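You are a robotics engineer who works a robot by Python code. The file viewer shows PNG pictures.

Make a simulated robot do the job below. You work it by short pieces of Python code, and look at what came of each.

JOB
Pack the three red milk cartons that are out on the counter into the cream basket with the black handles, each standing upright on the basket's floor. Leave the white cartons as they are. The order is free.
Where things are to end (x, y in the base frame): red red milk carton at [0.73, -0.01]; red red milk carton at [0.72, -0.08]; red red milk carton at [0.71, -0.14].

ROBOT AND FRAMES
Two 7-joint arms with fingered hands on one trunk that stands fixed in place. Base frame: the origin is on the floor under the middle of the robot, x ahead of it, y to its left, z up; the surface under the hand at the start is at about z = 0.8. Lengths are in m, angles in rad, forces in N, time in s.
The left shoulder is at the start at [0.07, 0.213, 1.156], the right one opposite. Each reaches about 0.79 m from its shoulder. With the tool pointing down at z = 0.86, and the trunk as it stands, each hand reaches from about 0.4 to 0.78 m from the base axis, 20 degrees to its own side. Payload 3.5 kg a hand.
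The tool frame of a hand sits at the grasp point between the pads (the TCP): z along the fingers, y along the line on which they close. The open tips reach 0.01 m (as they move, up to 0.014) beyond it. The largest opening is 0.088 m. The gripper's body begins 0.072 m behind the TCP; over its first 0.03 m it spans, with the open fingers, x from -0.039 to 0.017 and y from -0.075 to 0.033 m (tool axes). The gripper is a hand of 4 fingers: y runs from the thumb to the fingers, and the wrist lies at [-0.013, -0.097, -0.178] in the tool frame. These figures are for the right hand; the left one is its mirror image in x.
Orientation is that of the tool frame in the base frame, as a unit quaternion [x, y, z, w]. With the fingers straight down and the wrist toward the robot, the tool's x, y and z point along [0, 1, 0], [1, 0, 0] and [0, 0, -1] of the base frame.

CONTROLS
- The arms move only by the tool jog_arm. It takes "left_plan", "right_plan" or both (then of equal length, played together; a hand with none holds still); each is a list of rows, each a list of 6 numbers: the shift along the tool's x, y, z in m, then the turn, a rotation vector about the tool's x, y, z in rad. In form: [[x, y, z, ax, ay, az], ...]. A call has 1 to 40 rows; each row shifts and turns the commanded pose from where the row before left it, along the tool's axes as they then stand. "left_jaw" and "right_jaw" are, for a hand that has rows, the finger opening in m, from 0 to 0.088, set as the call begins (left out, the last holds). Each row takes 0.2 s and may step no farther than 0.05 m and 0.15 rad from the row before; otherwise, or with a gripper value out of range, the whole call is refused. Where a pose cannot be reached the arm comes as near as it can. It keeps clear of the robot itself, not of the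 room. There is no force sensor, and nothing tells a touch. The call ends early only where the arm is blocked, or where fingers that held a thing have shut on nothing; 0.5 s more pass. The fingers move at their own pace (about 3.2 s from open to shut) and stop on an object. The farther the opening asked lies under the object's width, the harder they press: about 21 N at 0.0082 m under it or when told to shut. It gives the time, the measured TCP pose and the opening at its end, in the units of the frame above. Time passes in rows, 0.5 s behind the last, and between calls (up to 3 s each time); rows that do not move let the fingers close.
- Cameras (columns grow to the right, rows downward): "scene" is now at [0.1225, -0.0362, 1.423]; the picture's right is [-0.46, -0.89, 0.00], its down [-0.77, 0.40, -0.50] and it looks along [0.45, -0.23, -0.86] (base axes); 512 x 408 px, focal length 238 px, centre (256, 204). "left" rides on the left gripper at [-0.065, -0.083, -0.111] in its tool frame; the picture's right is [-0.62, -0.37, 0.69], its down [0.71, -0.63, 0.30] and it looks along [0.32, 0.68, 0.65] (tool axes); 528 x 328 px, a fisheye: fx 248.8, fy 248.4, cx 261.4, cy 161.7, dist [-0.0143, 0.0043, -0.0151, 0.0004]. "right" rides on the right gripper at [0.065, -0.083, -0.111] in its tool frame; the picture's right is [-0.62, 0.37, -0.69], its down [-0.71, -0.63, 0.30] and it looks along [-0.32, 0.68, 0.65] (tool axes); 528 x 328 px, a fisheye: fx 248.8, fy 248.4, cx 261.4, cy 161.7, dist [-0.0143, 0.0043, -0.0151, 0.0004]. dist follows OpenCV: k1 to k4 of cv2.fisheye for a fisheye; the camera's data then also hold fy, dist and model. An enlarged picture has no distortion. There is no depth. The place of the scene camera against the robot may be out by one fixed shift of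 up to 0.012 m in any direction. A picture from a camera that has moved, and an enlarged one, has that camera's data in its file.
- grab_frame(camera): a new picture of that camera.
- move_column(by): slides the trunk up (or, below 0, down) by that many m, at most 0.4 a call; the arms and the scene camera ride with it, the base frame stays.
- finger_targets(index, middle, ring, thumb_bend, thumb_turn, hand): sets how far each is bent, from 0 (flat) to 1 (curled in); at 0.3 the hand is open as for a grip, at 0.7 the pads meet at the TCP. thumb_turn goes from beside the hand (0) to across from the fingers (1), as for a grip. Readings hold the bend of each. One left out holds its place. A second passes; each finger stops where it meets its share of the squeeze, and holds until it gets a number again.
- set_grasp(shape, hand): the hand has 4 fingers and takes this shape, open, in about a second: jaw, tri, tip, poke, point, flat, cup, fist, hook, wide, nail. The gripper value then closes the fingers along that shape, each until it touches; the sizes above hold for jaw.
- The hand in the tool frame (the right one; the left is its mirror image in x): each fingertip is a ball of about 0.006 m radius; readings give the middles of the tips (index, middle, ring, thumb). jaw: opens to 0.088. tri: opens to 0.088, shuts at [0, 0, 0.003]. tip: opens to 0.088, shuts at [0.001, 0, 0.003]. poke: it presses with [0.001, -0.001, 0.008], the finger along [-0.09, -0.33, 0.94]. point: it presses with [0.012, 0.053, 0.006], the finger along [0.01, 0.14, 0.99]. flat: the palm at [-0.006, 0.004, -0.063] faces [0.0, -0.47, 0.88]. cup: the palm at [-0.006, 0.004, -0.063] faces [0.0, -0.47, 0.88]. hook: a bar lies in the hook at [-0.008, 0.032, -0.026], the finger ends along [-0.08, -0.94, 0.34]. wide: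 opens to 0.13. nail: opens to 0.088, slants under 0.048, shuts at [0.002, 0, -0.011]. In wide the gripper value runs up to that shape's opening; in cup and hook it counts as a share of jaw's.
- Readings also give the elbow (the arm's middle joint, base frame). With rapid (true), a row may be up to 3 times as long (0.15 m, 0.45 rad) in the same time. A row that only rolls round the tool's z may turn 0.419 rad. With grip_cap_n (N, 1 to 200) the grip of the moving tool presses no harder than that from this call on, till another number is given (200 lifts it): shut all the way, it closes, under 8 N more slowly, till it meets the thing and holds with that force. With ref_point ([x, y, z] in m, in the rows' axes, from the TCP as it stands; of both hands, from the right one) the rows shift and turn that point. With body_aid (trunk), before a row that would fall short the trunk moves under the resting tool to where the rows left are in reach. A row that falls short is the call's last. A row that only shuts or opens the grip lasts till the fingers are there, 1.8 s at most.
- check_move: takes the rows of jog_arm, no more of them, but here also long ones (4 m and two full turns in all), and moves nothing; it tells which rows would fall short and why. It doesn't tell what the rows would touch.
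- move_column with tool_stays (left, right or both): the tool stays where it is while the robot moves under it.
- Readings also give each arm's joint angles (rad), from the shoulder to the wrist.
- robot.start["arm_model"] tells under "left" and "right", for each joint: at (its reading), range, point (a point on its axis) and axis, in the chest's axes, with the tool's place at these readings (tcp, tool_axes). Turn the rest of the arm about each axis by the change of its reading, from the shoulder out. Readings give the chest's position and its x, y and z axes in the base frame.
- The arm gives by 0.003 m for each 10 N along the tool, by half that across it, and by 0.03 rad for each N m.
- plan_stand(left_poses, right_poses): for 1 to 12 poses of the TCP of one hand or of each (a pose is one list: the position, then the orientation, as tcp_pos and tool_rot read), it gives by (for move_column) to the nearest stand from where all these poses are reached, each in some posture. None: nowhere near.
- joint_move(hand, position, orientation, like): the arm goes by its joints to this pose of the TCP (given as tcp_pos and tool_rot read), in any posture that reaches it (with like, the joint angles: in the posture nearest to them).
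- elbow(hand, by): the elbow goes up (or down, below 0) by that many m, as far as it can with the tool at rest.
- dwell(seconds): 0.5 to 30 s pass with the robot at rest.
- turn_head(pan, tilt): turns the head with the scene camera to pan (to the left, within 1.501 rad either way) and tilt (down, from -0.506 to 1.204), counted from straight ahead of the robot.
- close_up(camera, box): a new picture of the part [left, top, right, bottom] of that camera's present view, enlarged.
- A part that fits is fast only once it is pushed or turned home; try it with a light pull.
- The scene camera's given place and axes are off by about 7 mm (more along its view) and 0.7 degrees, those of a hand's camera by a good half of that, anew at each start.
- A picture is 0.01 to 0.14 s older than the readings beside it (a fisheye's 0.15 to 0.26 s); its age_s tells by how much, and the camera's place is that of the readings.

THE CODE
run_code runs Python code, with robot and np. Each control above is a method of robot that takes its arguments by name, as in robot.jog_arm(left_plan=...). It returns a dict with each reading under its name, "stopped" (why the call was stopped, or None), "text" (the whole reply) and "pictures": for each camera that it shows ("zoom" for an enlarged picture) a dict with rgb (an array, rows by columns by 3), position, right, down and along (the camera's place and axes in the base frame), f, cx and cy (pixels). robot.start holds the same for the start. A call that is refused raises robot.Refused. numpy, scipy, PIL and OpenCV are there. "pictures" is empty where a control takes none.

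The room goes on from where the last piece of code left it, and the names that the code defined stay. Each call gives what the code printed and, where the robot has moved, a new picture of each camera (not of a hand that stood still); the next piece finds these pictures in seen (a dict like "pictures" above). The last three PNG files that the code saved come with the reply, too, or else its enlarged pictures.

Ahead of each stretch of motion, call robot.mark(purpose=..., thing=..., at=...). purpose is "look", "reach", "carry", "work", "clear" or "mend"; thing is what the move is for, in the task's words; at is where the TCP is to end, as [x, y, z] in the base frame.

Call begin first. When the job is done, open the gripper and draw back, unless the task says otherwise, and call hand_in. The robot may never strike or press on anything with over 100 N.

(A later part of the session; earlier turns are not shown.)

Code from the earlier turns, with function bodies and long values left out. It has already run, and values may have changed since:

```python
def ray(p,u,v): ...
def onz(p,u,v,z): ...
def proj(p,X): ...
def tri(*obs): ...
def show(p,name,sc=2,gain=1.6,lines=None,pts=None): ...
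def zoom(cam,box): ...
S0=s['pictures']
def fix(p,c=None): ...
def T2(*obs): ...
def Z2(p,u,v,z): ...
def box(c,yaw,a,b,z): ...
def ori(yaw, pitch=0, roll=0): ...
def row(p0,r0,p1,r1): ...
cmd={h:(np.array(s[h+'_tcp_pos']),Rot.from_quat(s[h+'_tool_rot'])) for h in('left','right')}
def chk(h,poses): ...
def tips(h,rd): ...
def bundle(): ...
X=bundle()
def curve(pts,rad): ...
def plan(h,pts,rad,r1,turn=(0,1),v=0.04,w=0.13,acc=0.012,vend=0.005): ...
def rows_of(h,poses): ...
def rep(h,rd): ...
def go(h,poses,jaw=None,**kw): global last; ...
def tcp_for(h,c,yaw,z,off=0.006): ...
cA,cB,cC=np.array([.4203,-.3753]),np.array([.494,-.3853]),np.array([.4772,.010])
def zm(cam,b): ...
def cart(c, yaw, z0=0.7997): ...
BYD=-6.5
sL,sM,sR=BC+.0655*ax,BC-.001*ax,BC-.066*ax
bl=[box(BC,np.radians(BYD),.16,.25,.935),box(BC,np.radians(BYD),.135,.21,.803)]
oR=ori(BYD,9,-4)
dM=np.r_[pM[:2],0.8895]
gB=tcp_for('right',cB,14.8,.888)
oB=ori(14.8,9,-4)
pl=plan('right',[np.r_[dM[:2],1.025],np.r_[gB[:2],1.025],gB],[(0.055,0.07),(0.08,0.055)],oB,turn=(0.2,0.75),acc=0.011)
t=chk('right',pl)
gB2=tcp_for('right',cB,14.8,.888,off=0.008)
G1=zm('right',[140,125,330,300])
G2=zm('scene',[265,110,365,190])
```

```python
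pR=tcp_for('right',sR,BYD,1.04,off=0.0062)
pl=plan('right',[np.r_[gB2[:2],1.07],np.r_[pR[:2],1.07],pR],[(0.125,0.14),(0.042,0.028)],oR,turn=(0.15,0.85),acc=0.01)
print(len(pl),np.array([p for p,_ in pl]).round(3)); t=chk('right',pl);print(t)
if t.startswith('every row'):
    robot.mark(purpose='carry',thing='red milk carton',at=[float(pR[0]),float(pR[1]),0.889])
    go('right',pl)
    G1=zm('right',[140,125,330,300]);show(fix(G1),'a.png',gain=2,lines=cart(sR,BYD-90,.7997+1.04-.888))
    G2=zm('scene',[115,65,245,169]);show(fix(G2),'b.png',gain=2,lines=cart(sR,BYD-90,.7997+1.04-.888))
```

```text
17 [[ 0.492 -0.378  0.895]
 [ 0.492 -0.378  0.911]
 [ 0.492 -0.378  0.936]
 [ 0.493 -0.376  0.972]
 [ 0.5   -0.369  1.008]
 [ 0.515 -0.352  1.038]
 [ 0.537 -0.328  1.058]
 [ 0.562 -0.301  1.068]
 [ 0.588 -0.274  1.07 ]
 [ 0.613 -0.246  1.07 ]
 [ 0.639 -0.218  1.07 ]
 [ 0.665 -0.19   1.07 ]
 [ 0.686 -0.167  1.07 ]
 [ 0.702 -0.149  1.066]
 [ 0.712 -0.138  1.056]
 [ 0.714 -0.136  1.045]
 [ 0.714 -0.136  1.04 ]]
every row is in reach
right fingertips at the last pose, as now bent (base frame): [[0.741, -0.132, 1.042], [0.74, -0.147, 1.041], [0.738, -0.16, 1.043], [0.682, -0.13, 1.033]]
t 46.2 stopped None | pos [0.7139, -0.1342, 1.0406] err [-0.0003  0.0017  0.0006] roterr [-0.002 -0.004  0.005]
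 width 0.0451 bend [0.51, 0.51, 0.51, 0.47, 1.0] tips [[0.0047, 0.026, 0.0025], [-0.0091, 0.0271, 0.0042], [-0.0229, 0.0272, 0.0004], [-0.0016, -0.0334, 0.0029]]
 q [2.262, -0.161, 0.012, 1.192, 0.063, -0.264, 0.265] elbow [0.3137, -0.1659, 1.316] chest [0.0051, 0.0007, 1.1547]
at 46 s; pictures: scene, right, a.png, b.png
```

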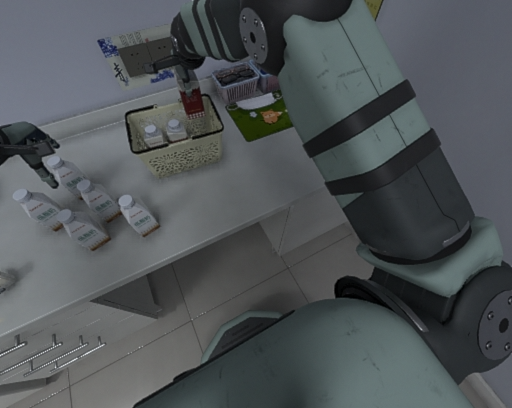

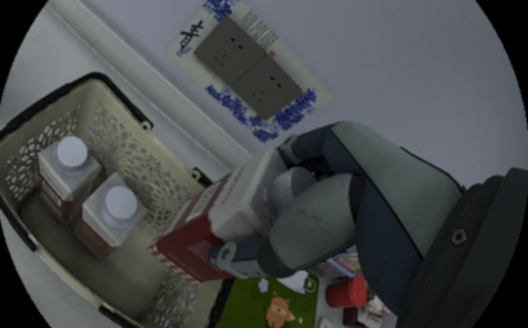

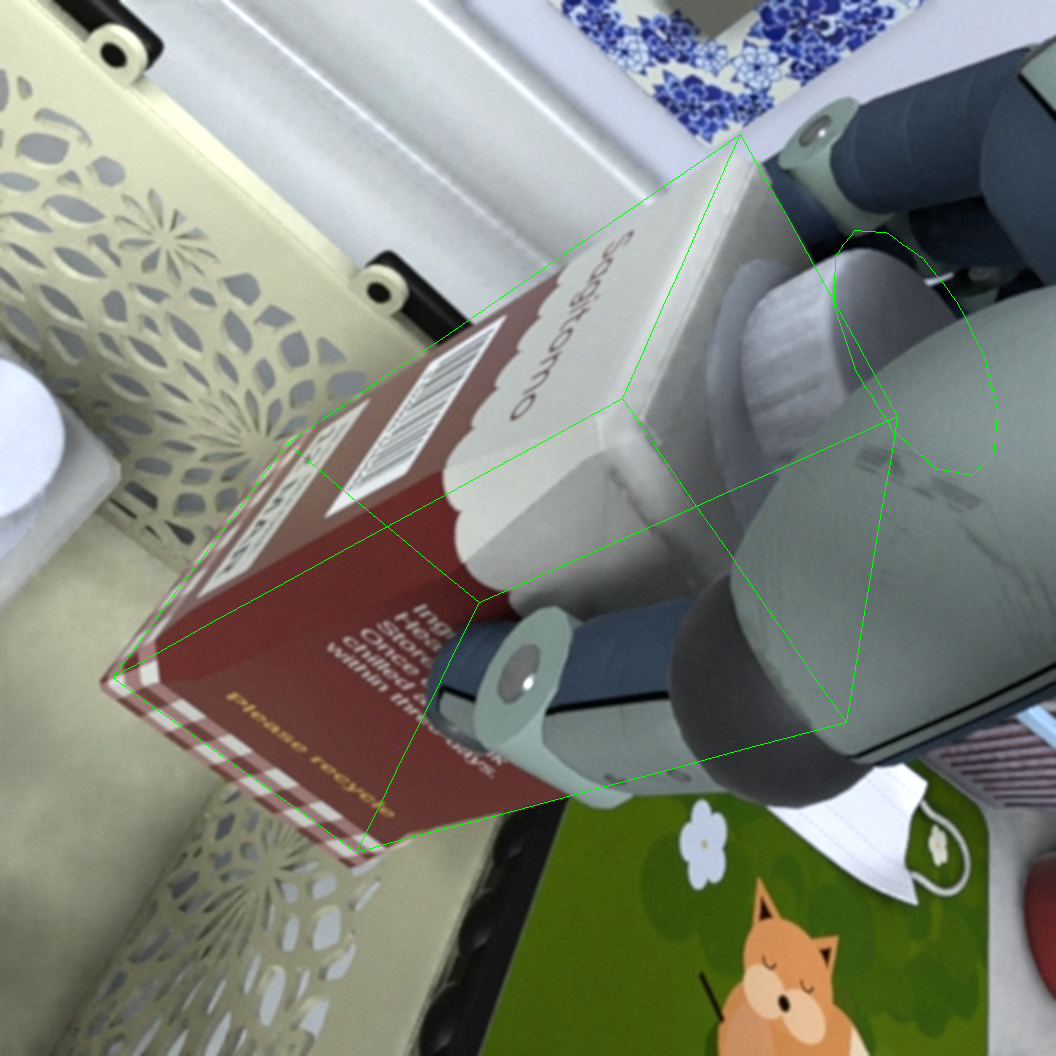

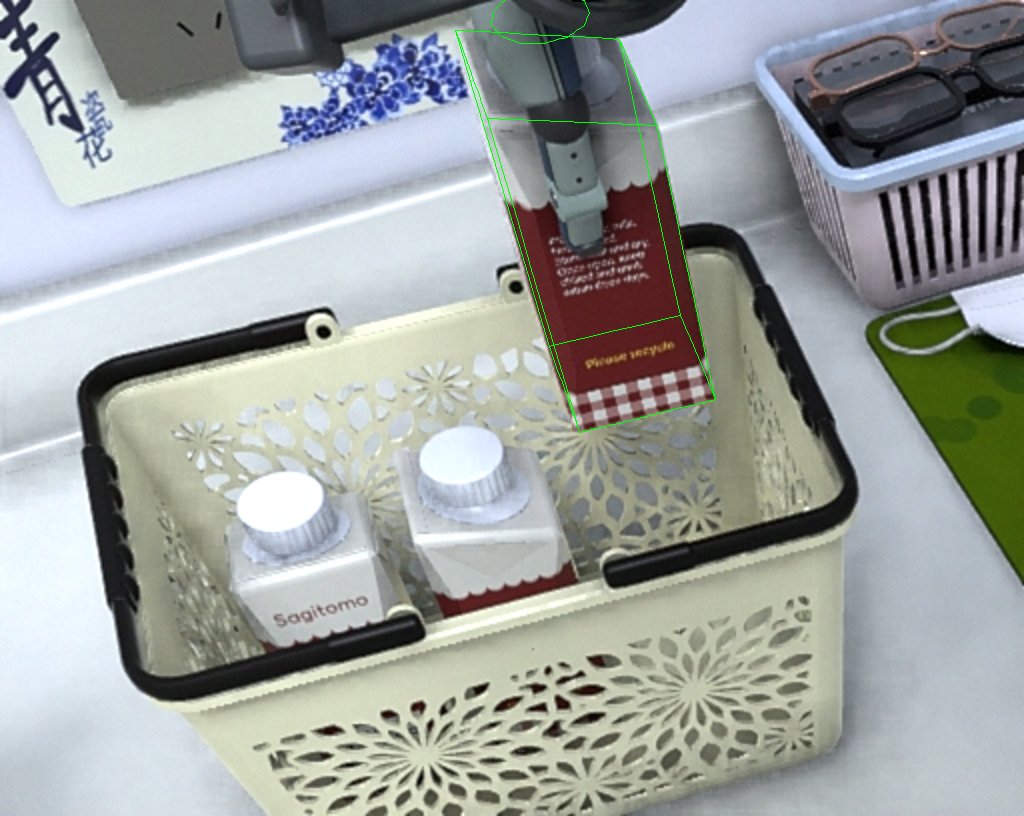

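```python
dR=np.r_[pR[:2],0.889]
pl=plan('right',[dR],[],oR,acc=0.009,v=0.03,vend=0.003)
t=chk('right',pl);print(t)
if t.startswith('every row'):
    go('right',pl)
    G1=zm('right',[140,125,330,300]);show(fix(G1),'a.png',gain=2.5,lines=cart(sR,BYD-90,.8035))
```

```text
every row is in reach
right fingertips at the last pose, as now bent (base frame): [[0.741, -0.132, 0.891], [0.741, -0.146, 0.889], [0.739, -0.16, 0.892], [0.683, -0.131, 0.881]]
t 48.3 stopped None | pos [0.7139, -0.1339, 0.8904] err [-0.0003  0.002   0.0014] roterr [-0.002 -0.004  0.007]
 width 0.0451 bend [0.51, 0.51, 0.51, 0.48, 0.99] tips [[0.005, 0.0256, 0.004], [-0.0085, 0.0268, 0.0029], [-0.0229, 0.0272, 0.0004], [0.0005, -0.0326, 0.0025]]
 q [1.936, -0.169, -0.002, 1.119, 0.099, -0.014, 0.278] elbow [0.3546, -0.1624, 1.2318] chest [0.0042, 0.0003, 1.1545]
at 48 s; pictures: scene, right, a.png
```

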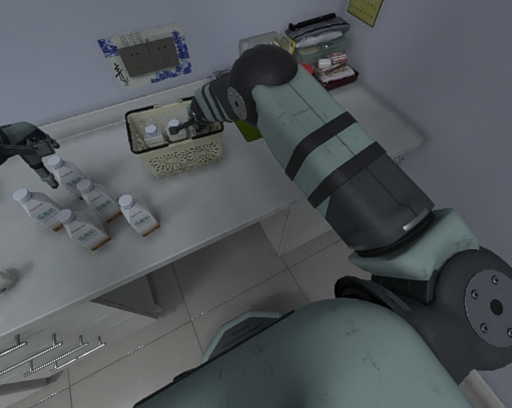

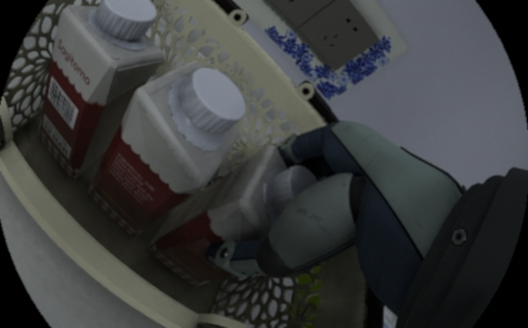

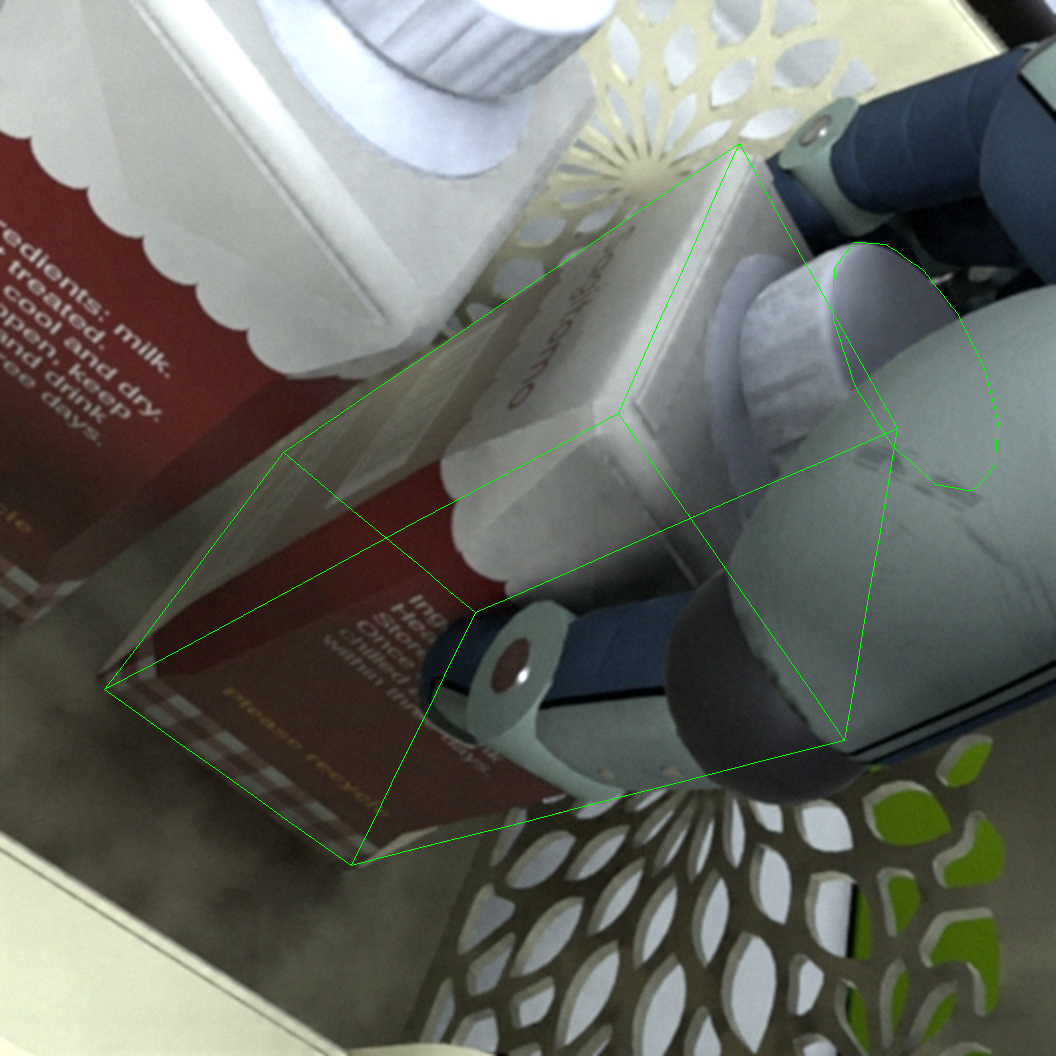

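```python
parkR=np.array([.56,-.28,1.07])
robot.mark(purpose='clear',thing='red milk carton',at=parkR.tolist())
go('right',[cmd['right']],jaw=0.08)
if last['right_grip_width']>0.074:
    pl=plan('right',[np.r_[dR[:2],1.055],parkR],[(0.07,0.08)],ori(0,5,0),turn=(0.35,1),acc=0.012)
    t=chk('right',pl);print(t)
    if t.startswith('every row'): go('right',pl)
E1=zm('scene',[115,85,235,181]);show(fix(E1),'a.png',gain=1.6,lines=bl)
E2=zm('right',[30,20,230,190]);show(fix(E2),'b.png',gain=2)
E3=zm('left',[305,10,450,135]);show(fix(E3),'c.png',gain=1.5)
```

```text
t 49.9 stopped None | pos [0.7148, -0.1338, 0.8888] err [ 0.0006  0.0021 -0.0002] roterr [-0.002 -0.004  0.005]
 width 0.0809 bend [0.33, 0.34, 0.33, 0.33, 0.98] tips [[0.0054, 0.0449, 0.004], [-0.01, 0.0451, 0.0046], [-0.0237, 0.0462, 0.001], [-0.0001, -0.0479, 0.0018]]
 q [1.932, -0.171, -0.002, 1.117, 0.101, -0.014, 0.278] elbow [0.3518, -0.1615, 1.2319] chest [0.0045, 0.0001, 1.1545]
every row is in reach
right fingertips at the last pose, as now bent (base frame): [[0.606, -0.274, 1.07], [0.607, -0.289, 1.07], [0.607, -0.303, 1.073], [0.513, -0.279, 1.064]]
t 53.0 stopped None | pos [0.5603, -0.2807, 1.0706] err [ 0.0003 -0.0007  0.0006] roterr [-0.002 -0.005  0.004]
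 width 0.0795 bend [0.35, 0.34, 0.33, 0.35, 0.98] tips [[0.0058, 0.0431, 0.004], [-0.01, 0.0451, 0.0046], [-0.0237, 0.0462, 0.001], [0.0006, -0.0467, 0.0023]]
 q [2.738, 0.086, -0.23, 1.887, -0.173, -0.115, -0.159] elbow [0.2106, -0.2462, 1.4163] chest [0.0031, -0.0011, 1.1549]
at 53 s; pictures: scene, right, a.png, b.png, c.png
```

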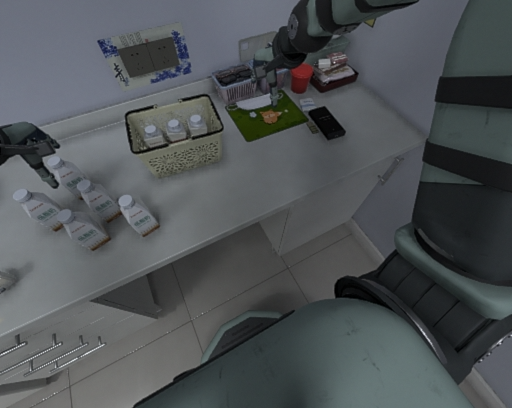

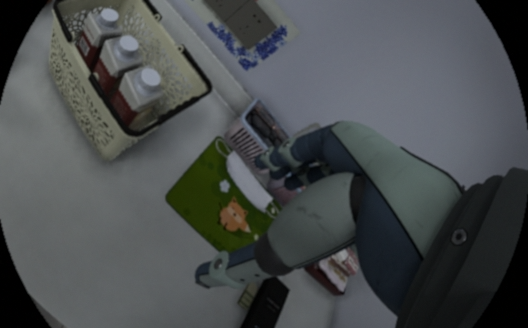

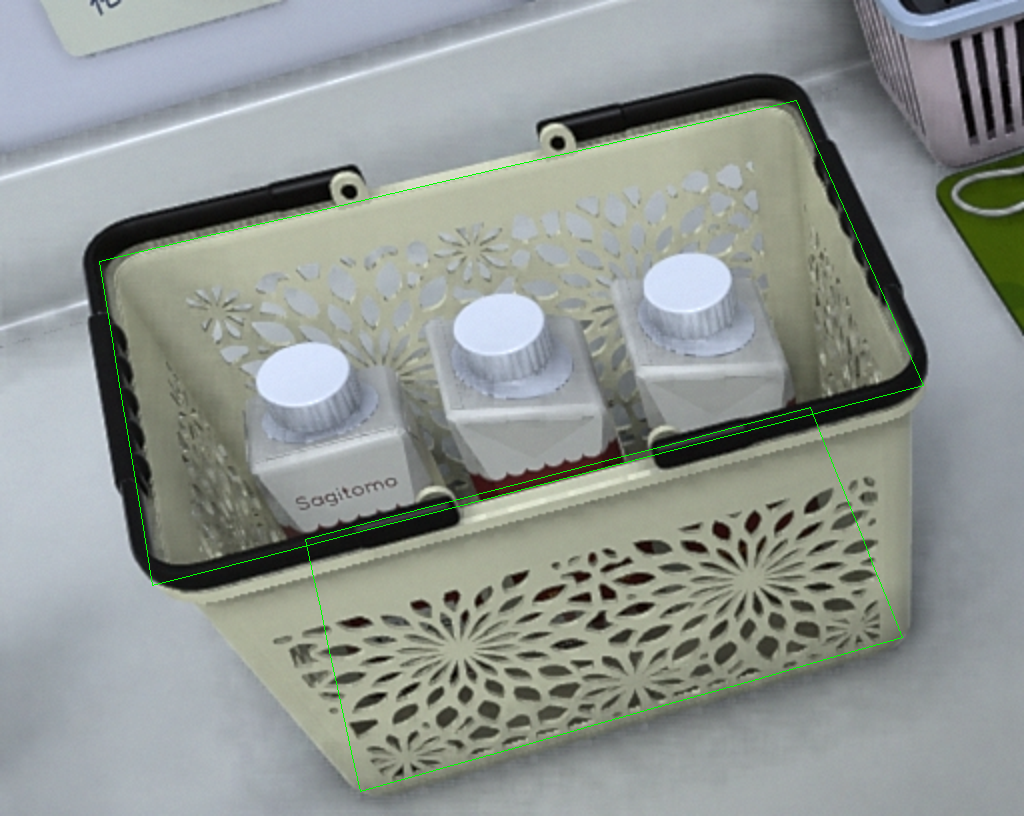

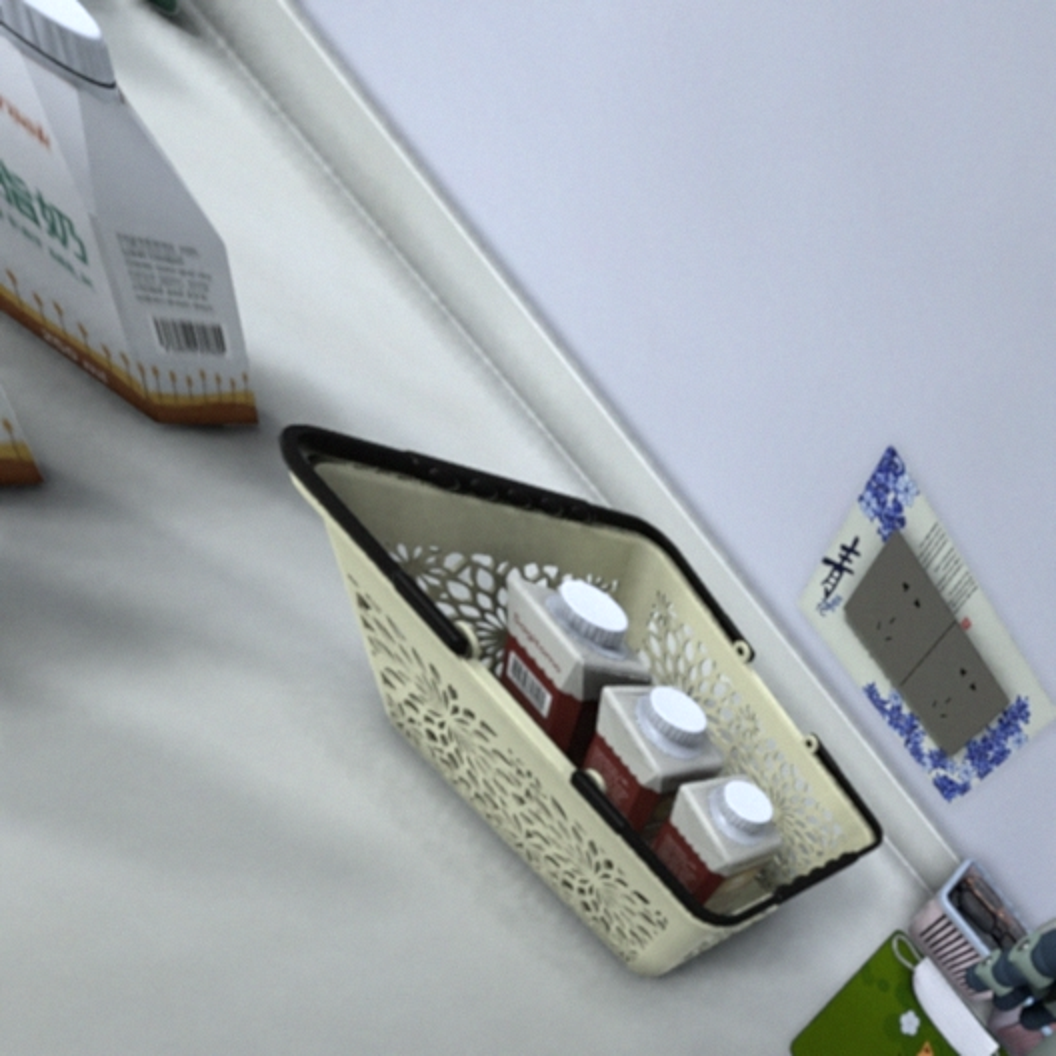

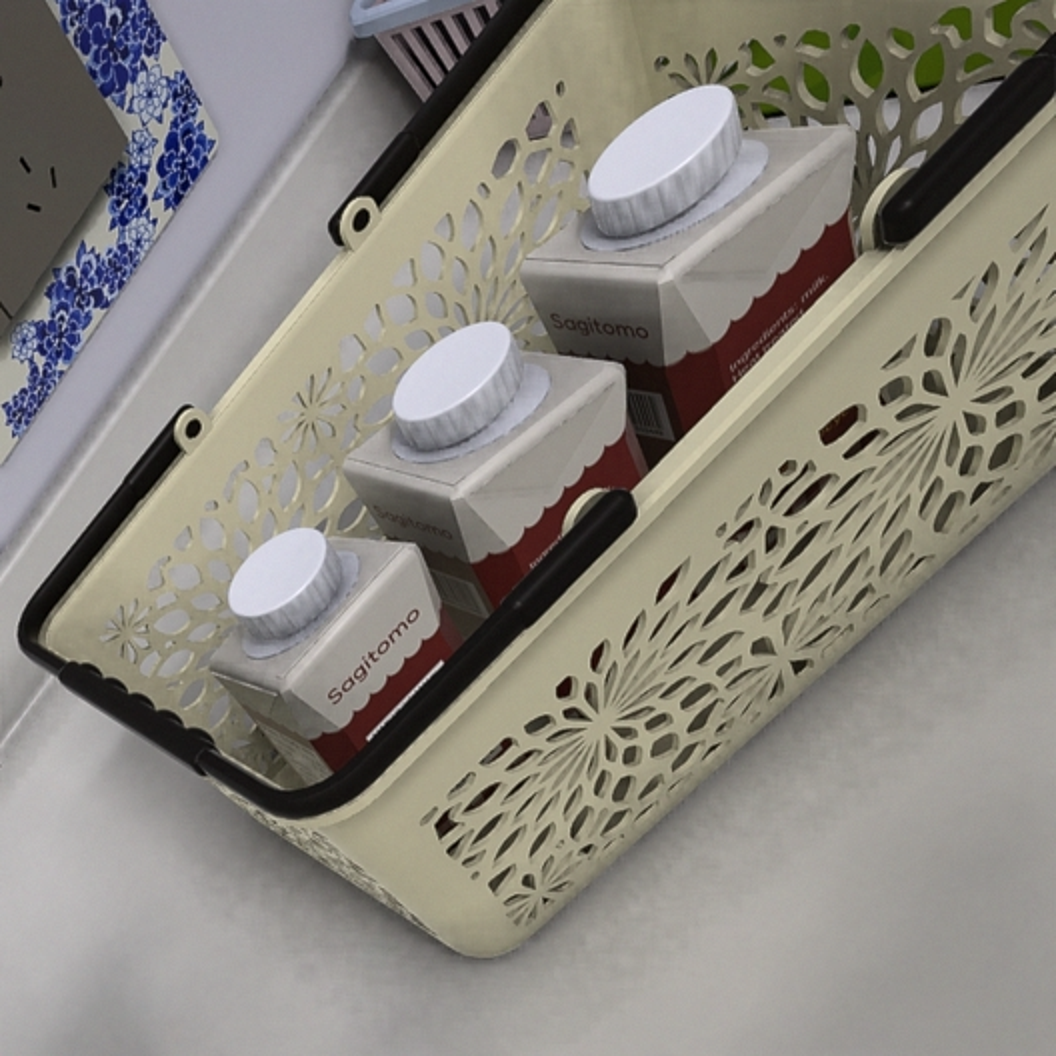

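```python
for a,b,c in [((303,373),(592,603),(278,572)),((499,324),(678,709),(452,371)),((687,283),(748,802),(661,143))]:
    print('cap',T2((E1,*a),(E2,*b),(E3,*c)))
print('hinge shift',T2((E1,348,190),(E2,743,651),(E3,192,429))[0]-X['hL'],T2((E1,557,142),(E2,811,743),(E3,360,220))[0]-X['hR'])
E4=zm('scene',[0,145,175,270]);show(fix(E4),'a.png',gain=1.8,pts=[X['capW']]+[onz(fix(S0['scene']),u/3,v/3,X['capW'][2]) for u,v in[(162,483),(252,556),(63,583),(193,645)]])
```

```text
cap (array([ 0.7275, -0.0095,  0.9344]), [0.0006, 0.0001, 0.0007])
cap (array([ 0.722 , -0.0755,  0.9335]), [0.0005, 0.0002, 0.0004])
cap (array([ 0.7124, -0.1401,  0.9333]), [0.0008, 0.0005, 0.0004])
hinge shift [ 0.00148745 -0.00077808 -0.00108944] [ 0.0011823  -0.00029483 -0.00077636]
at 53 s; pictures: a.png
```

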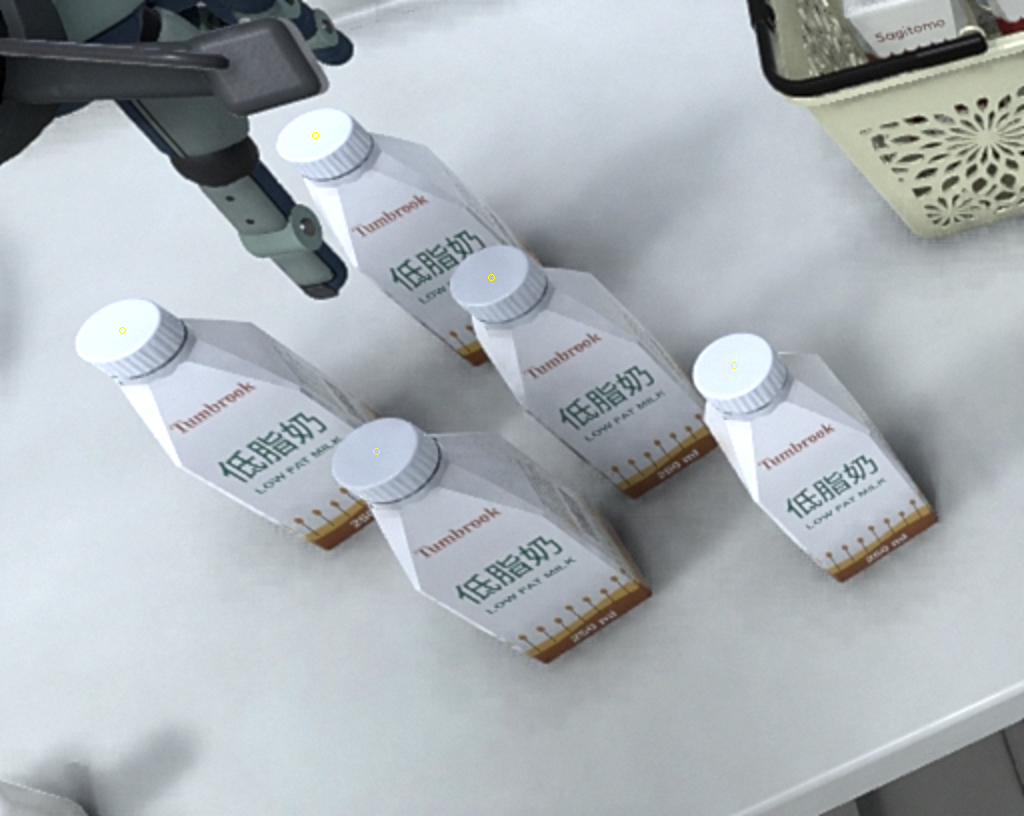

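Request:
hand_in()

```text
Handed in.
```

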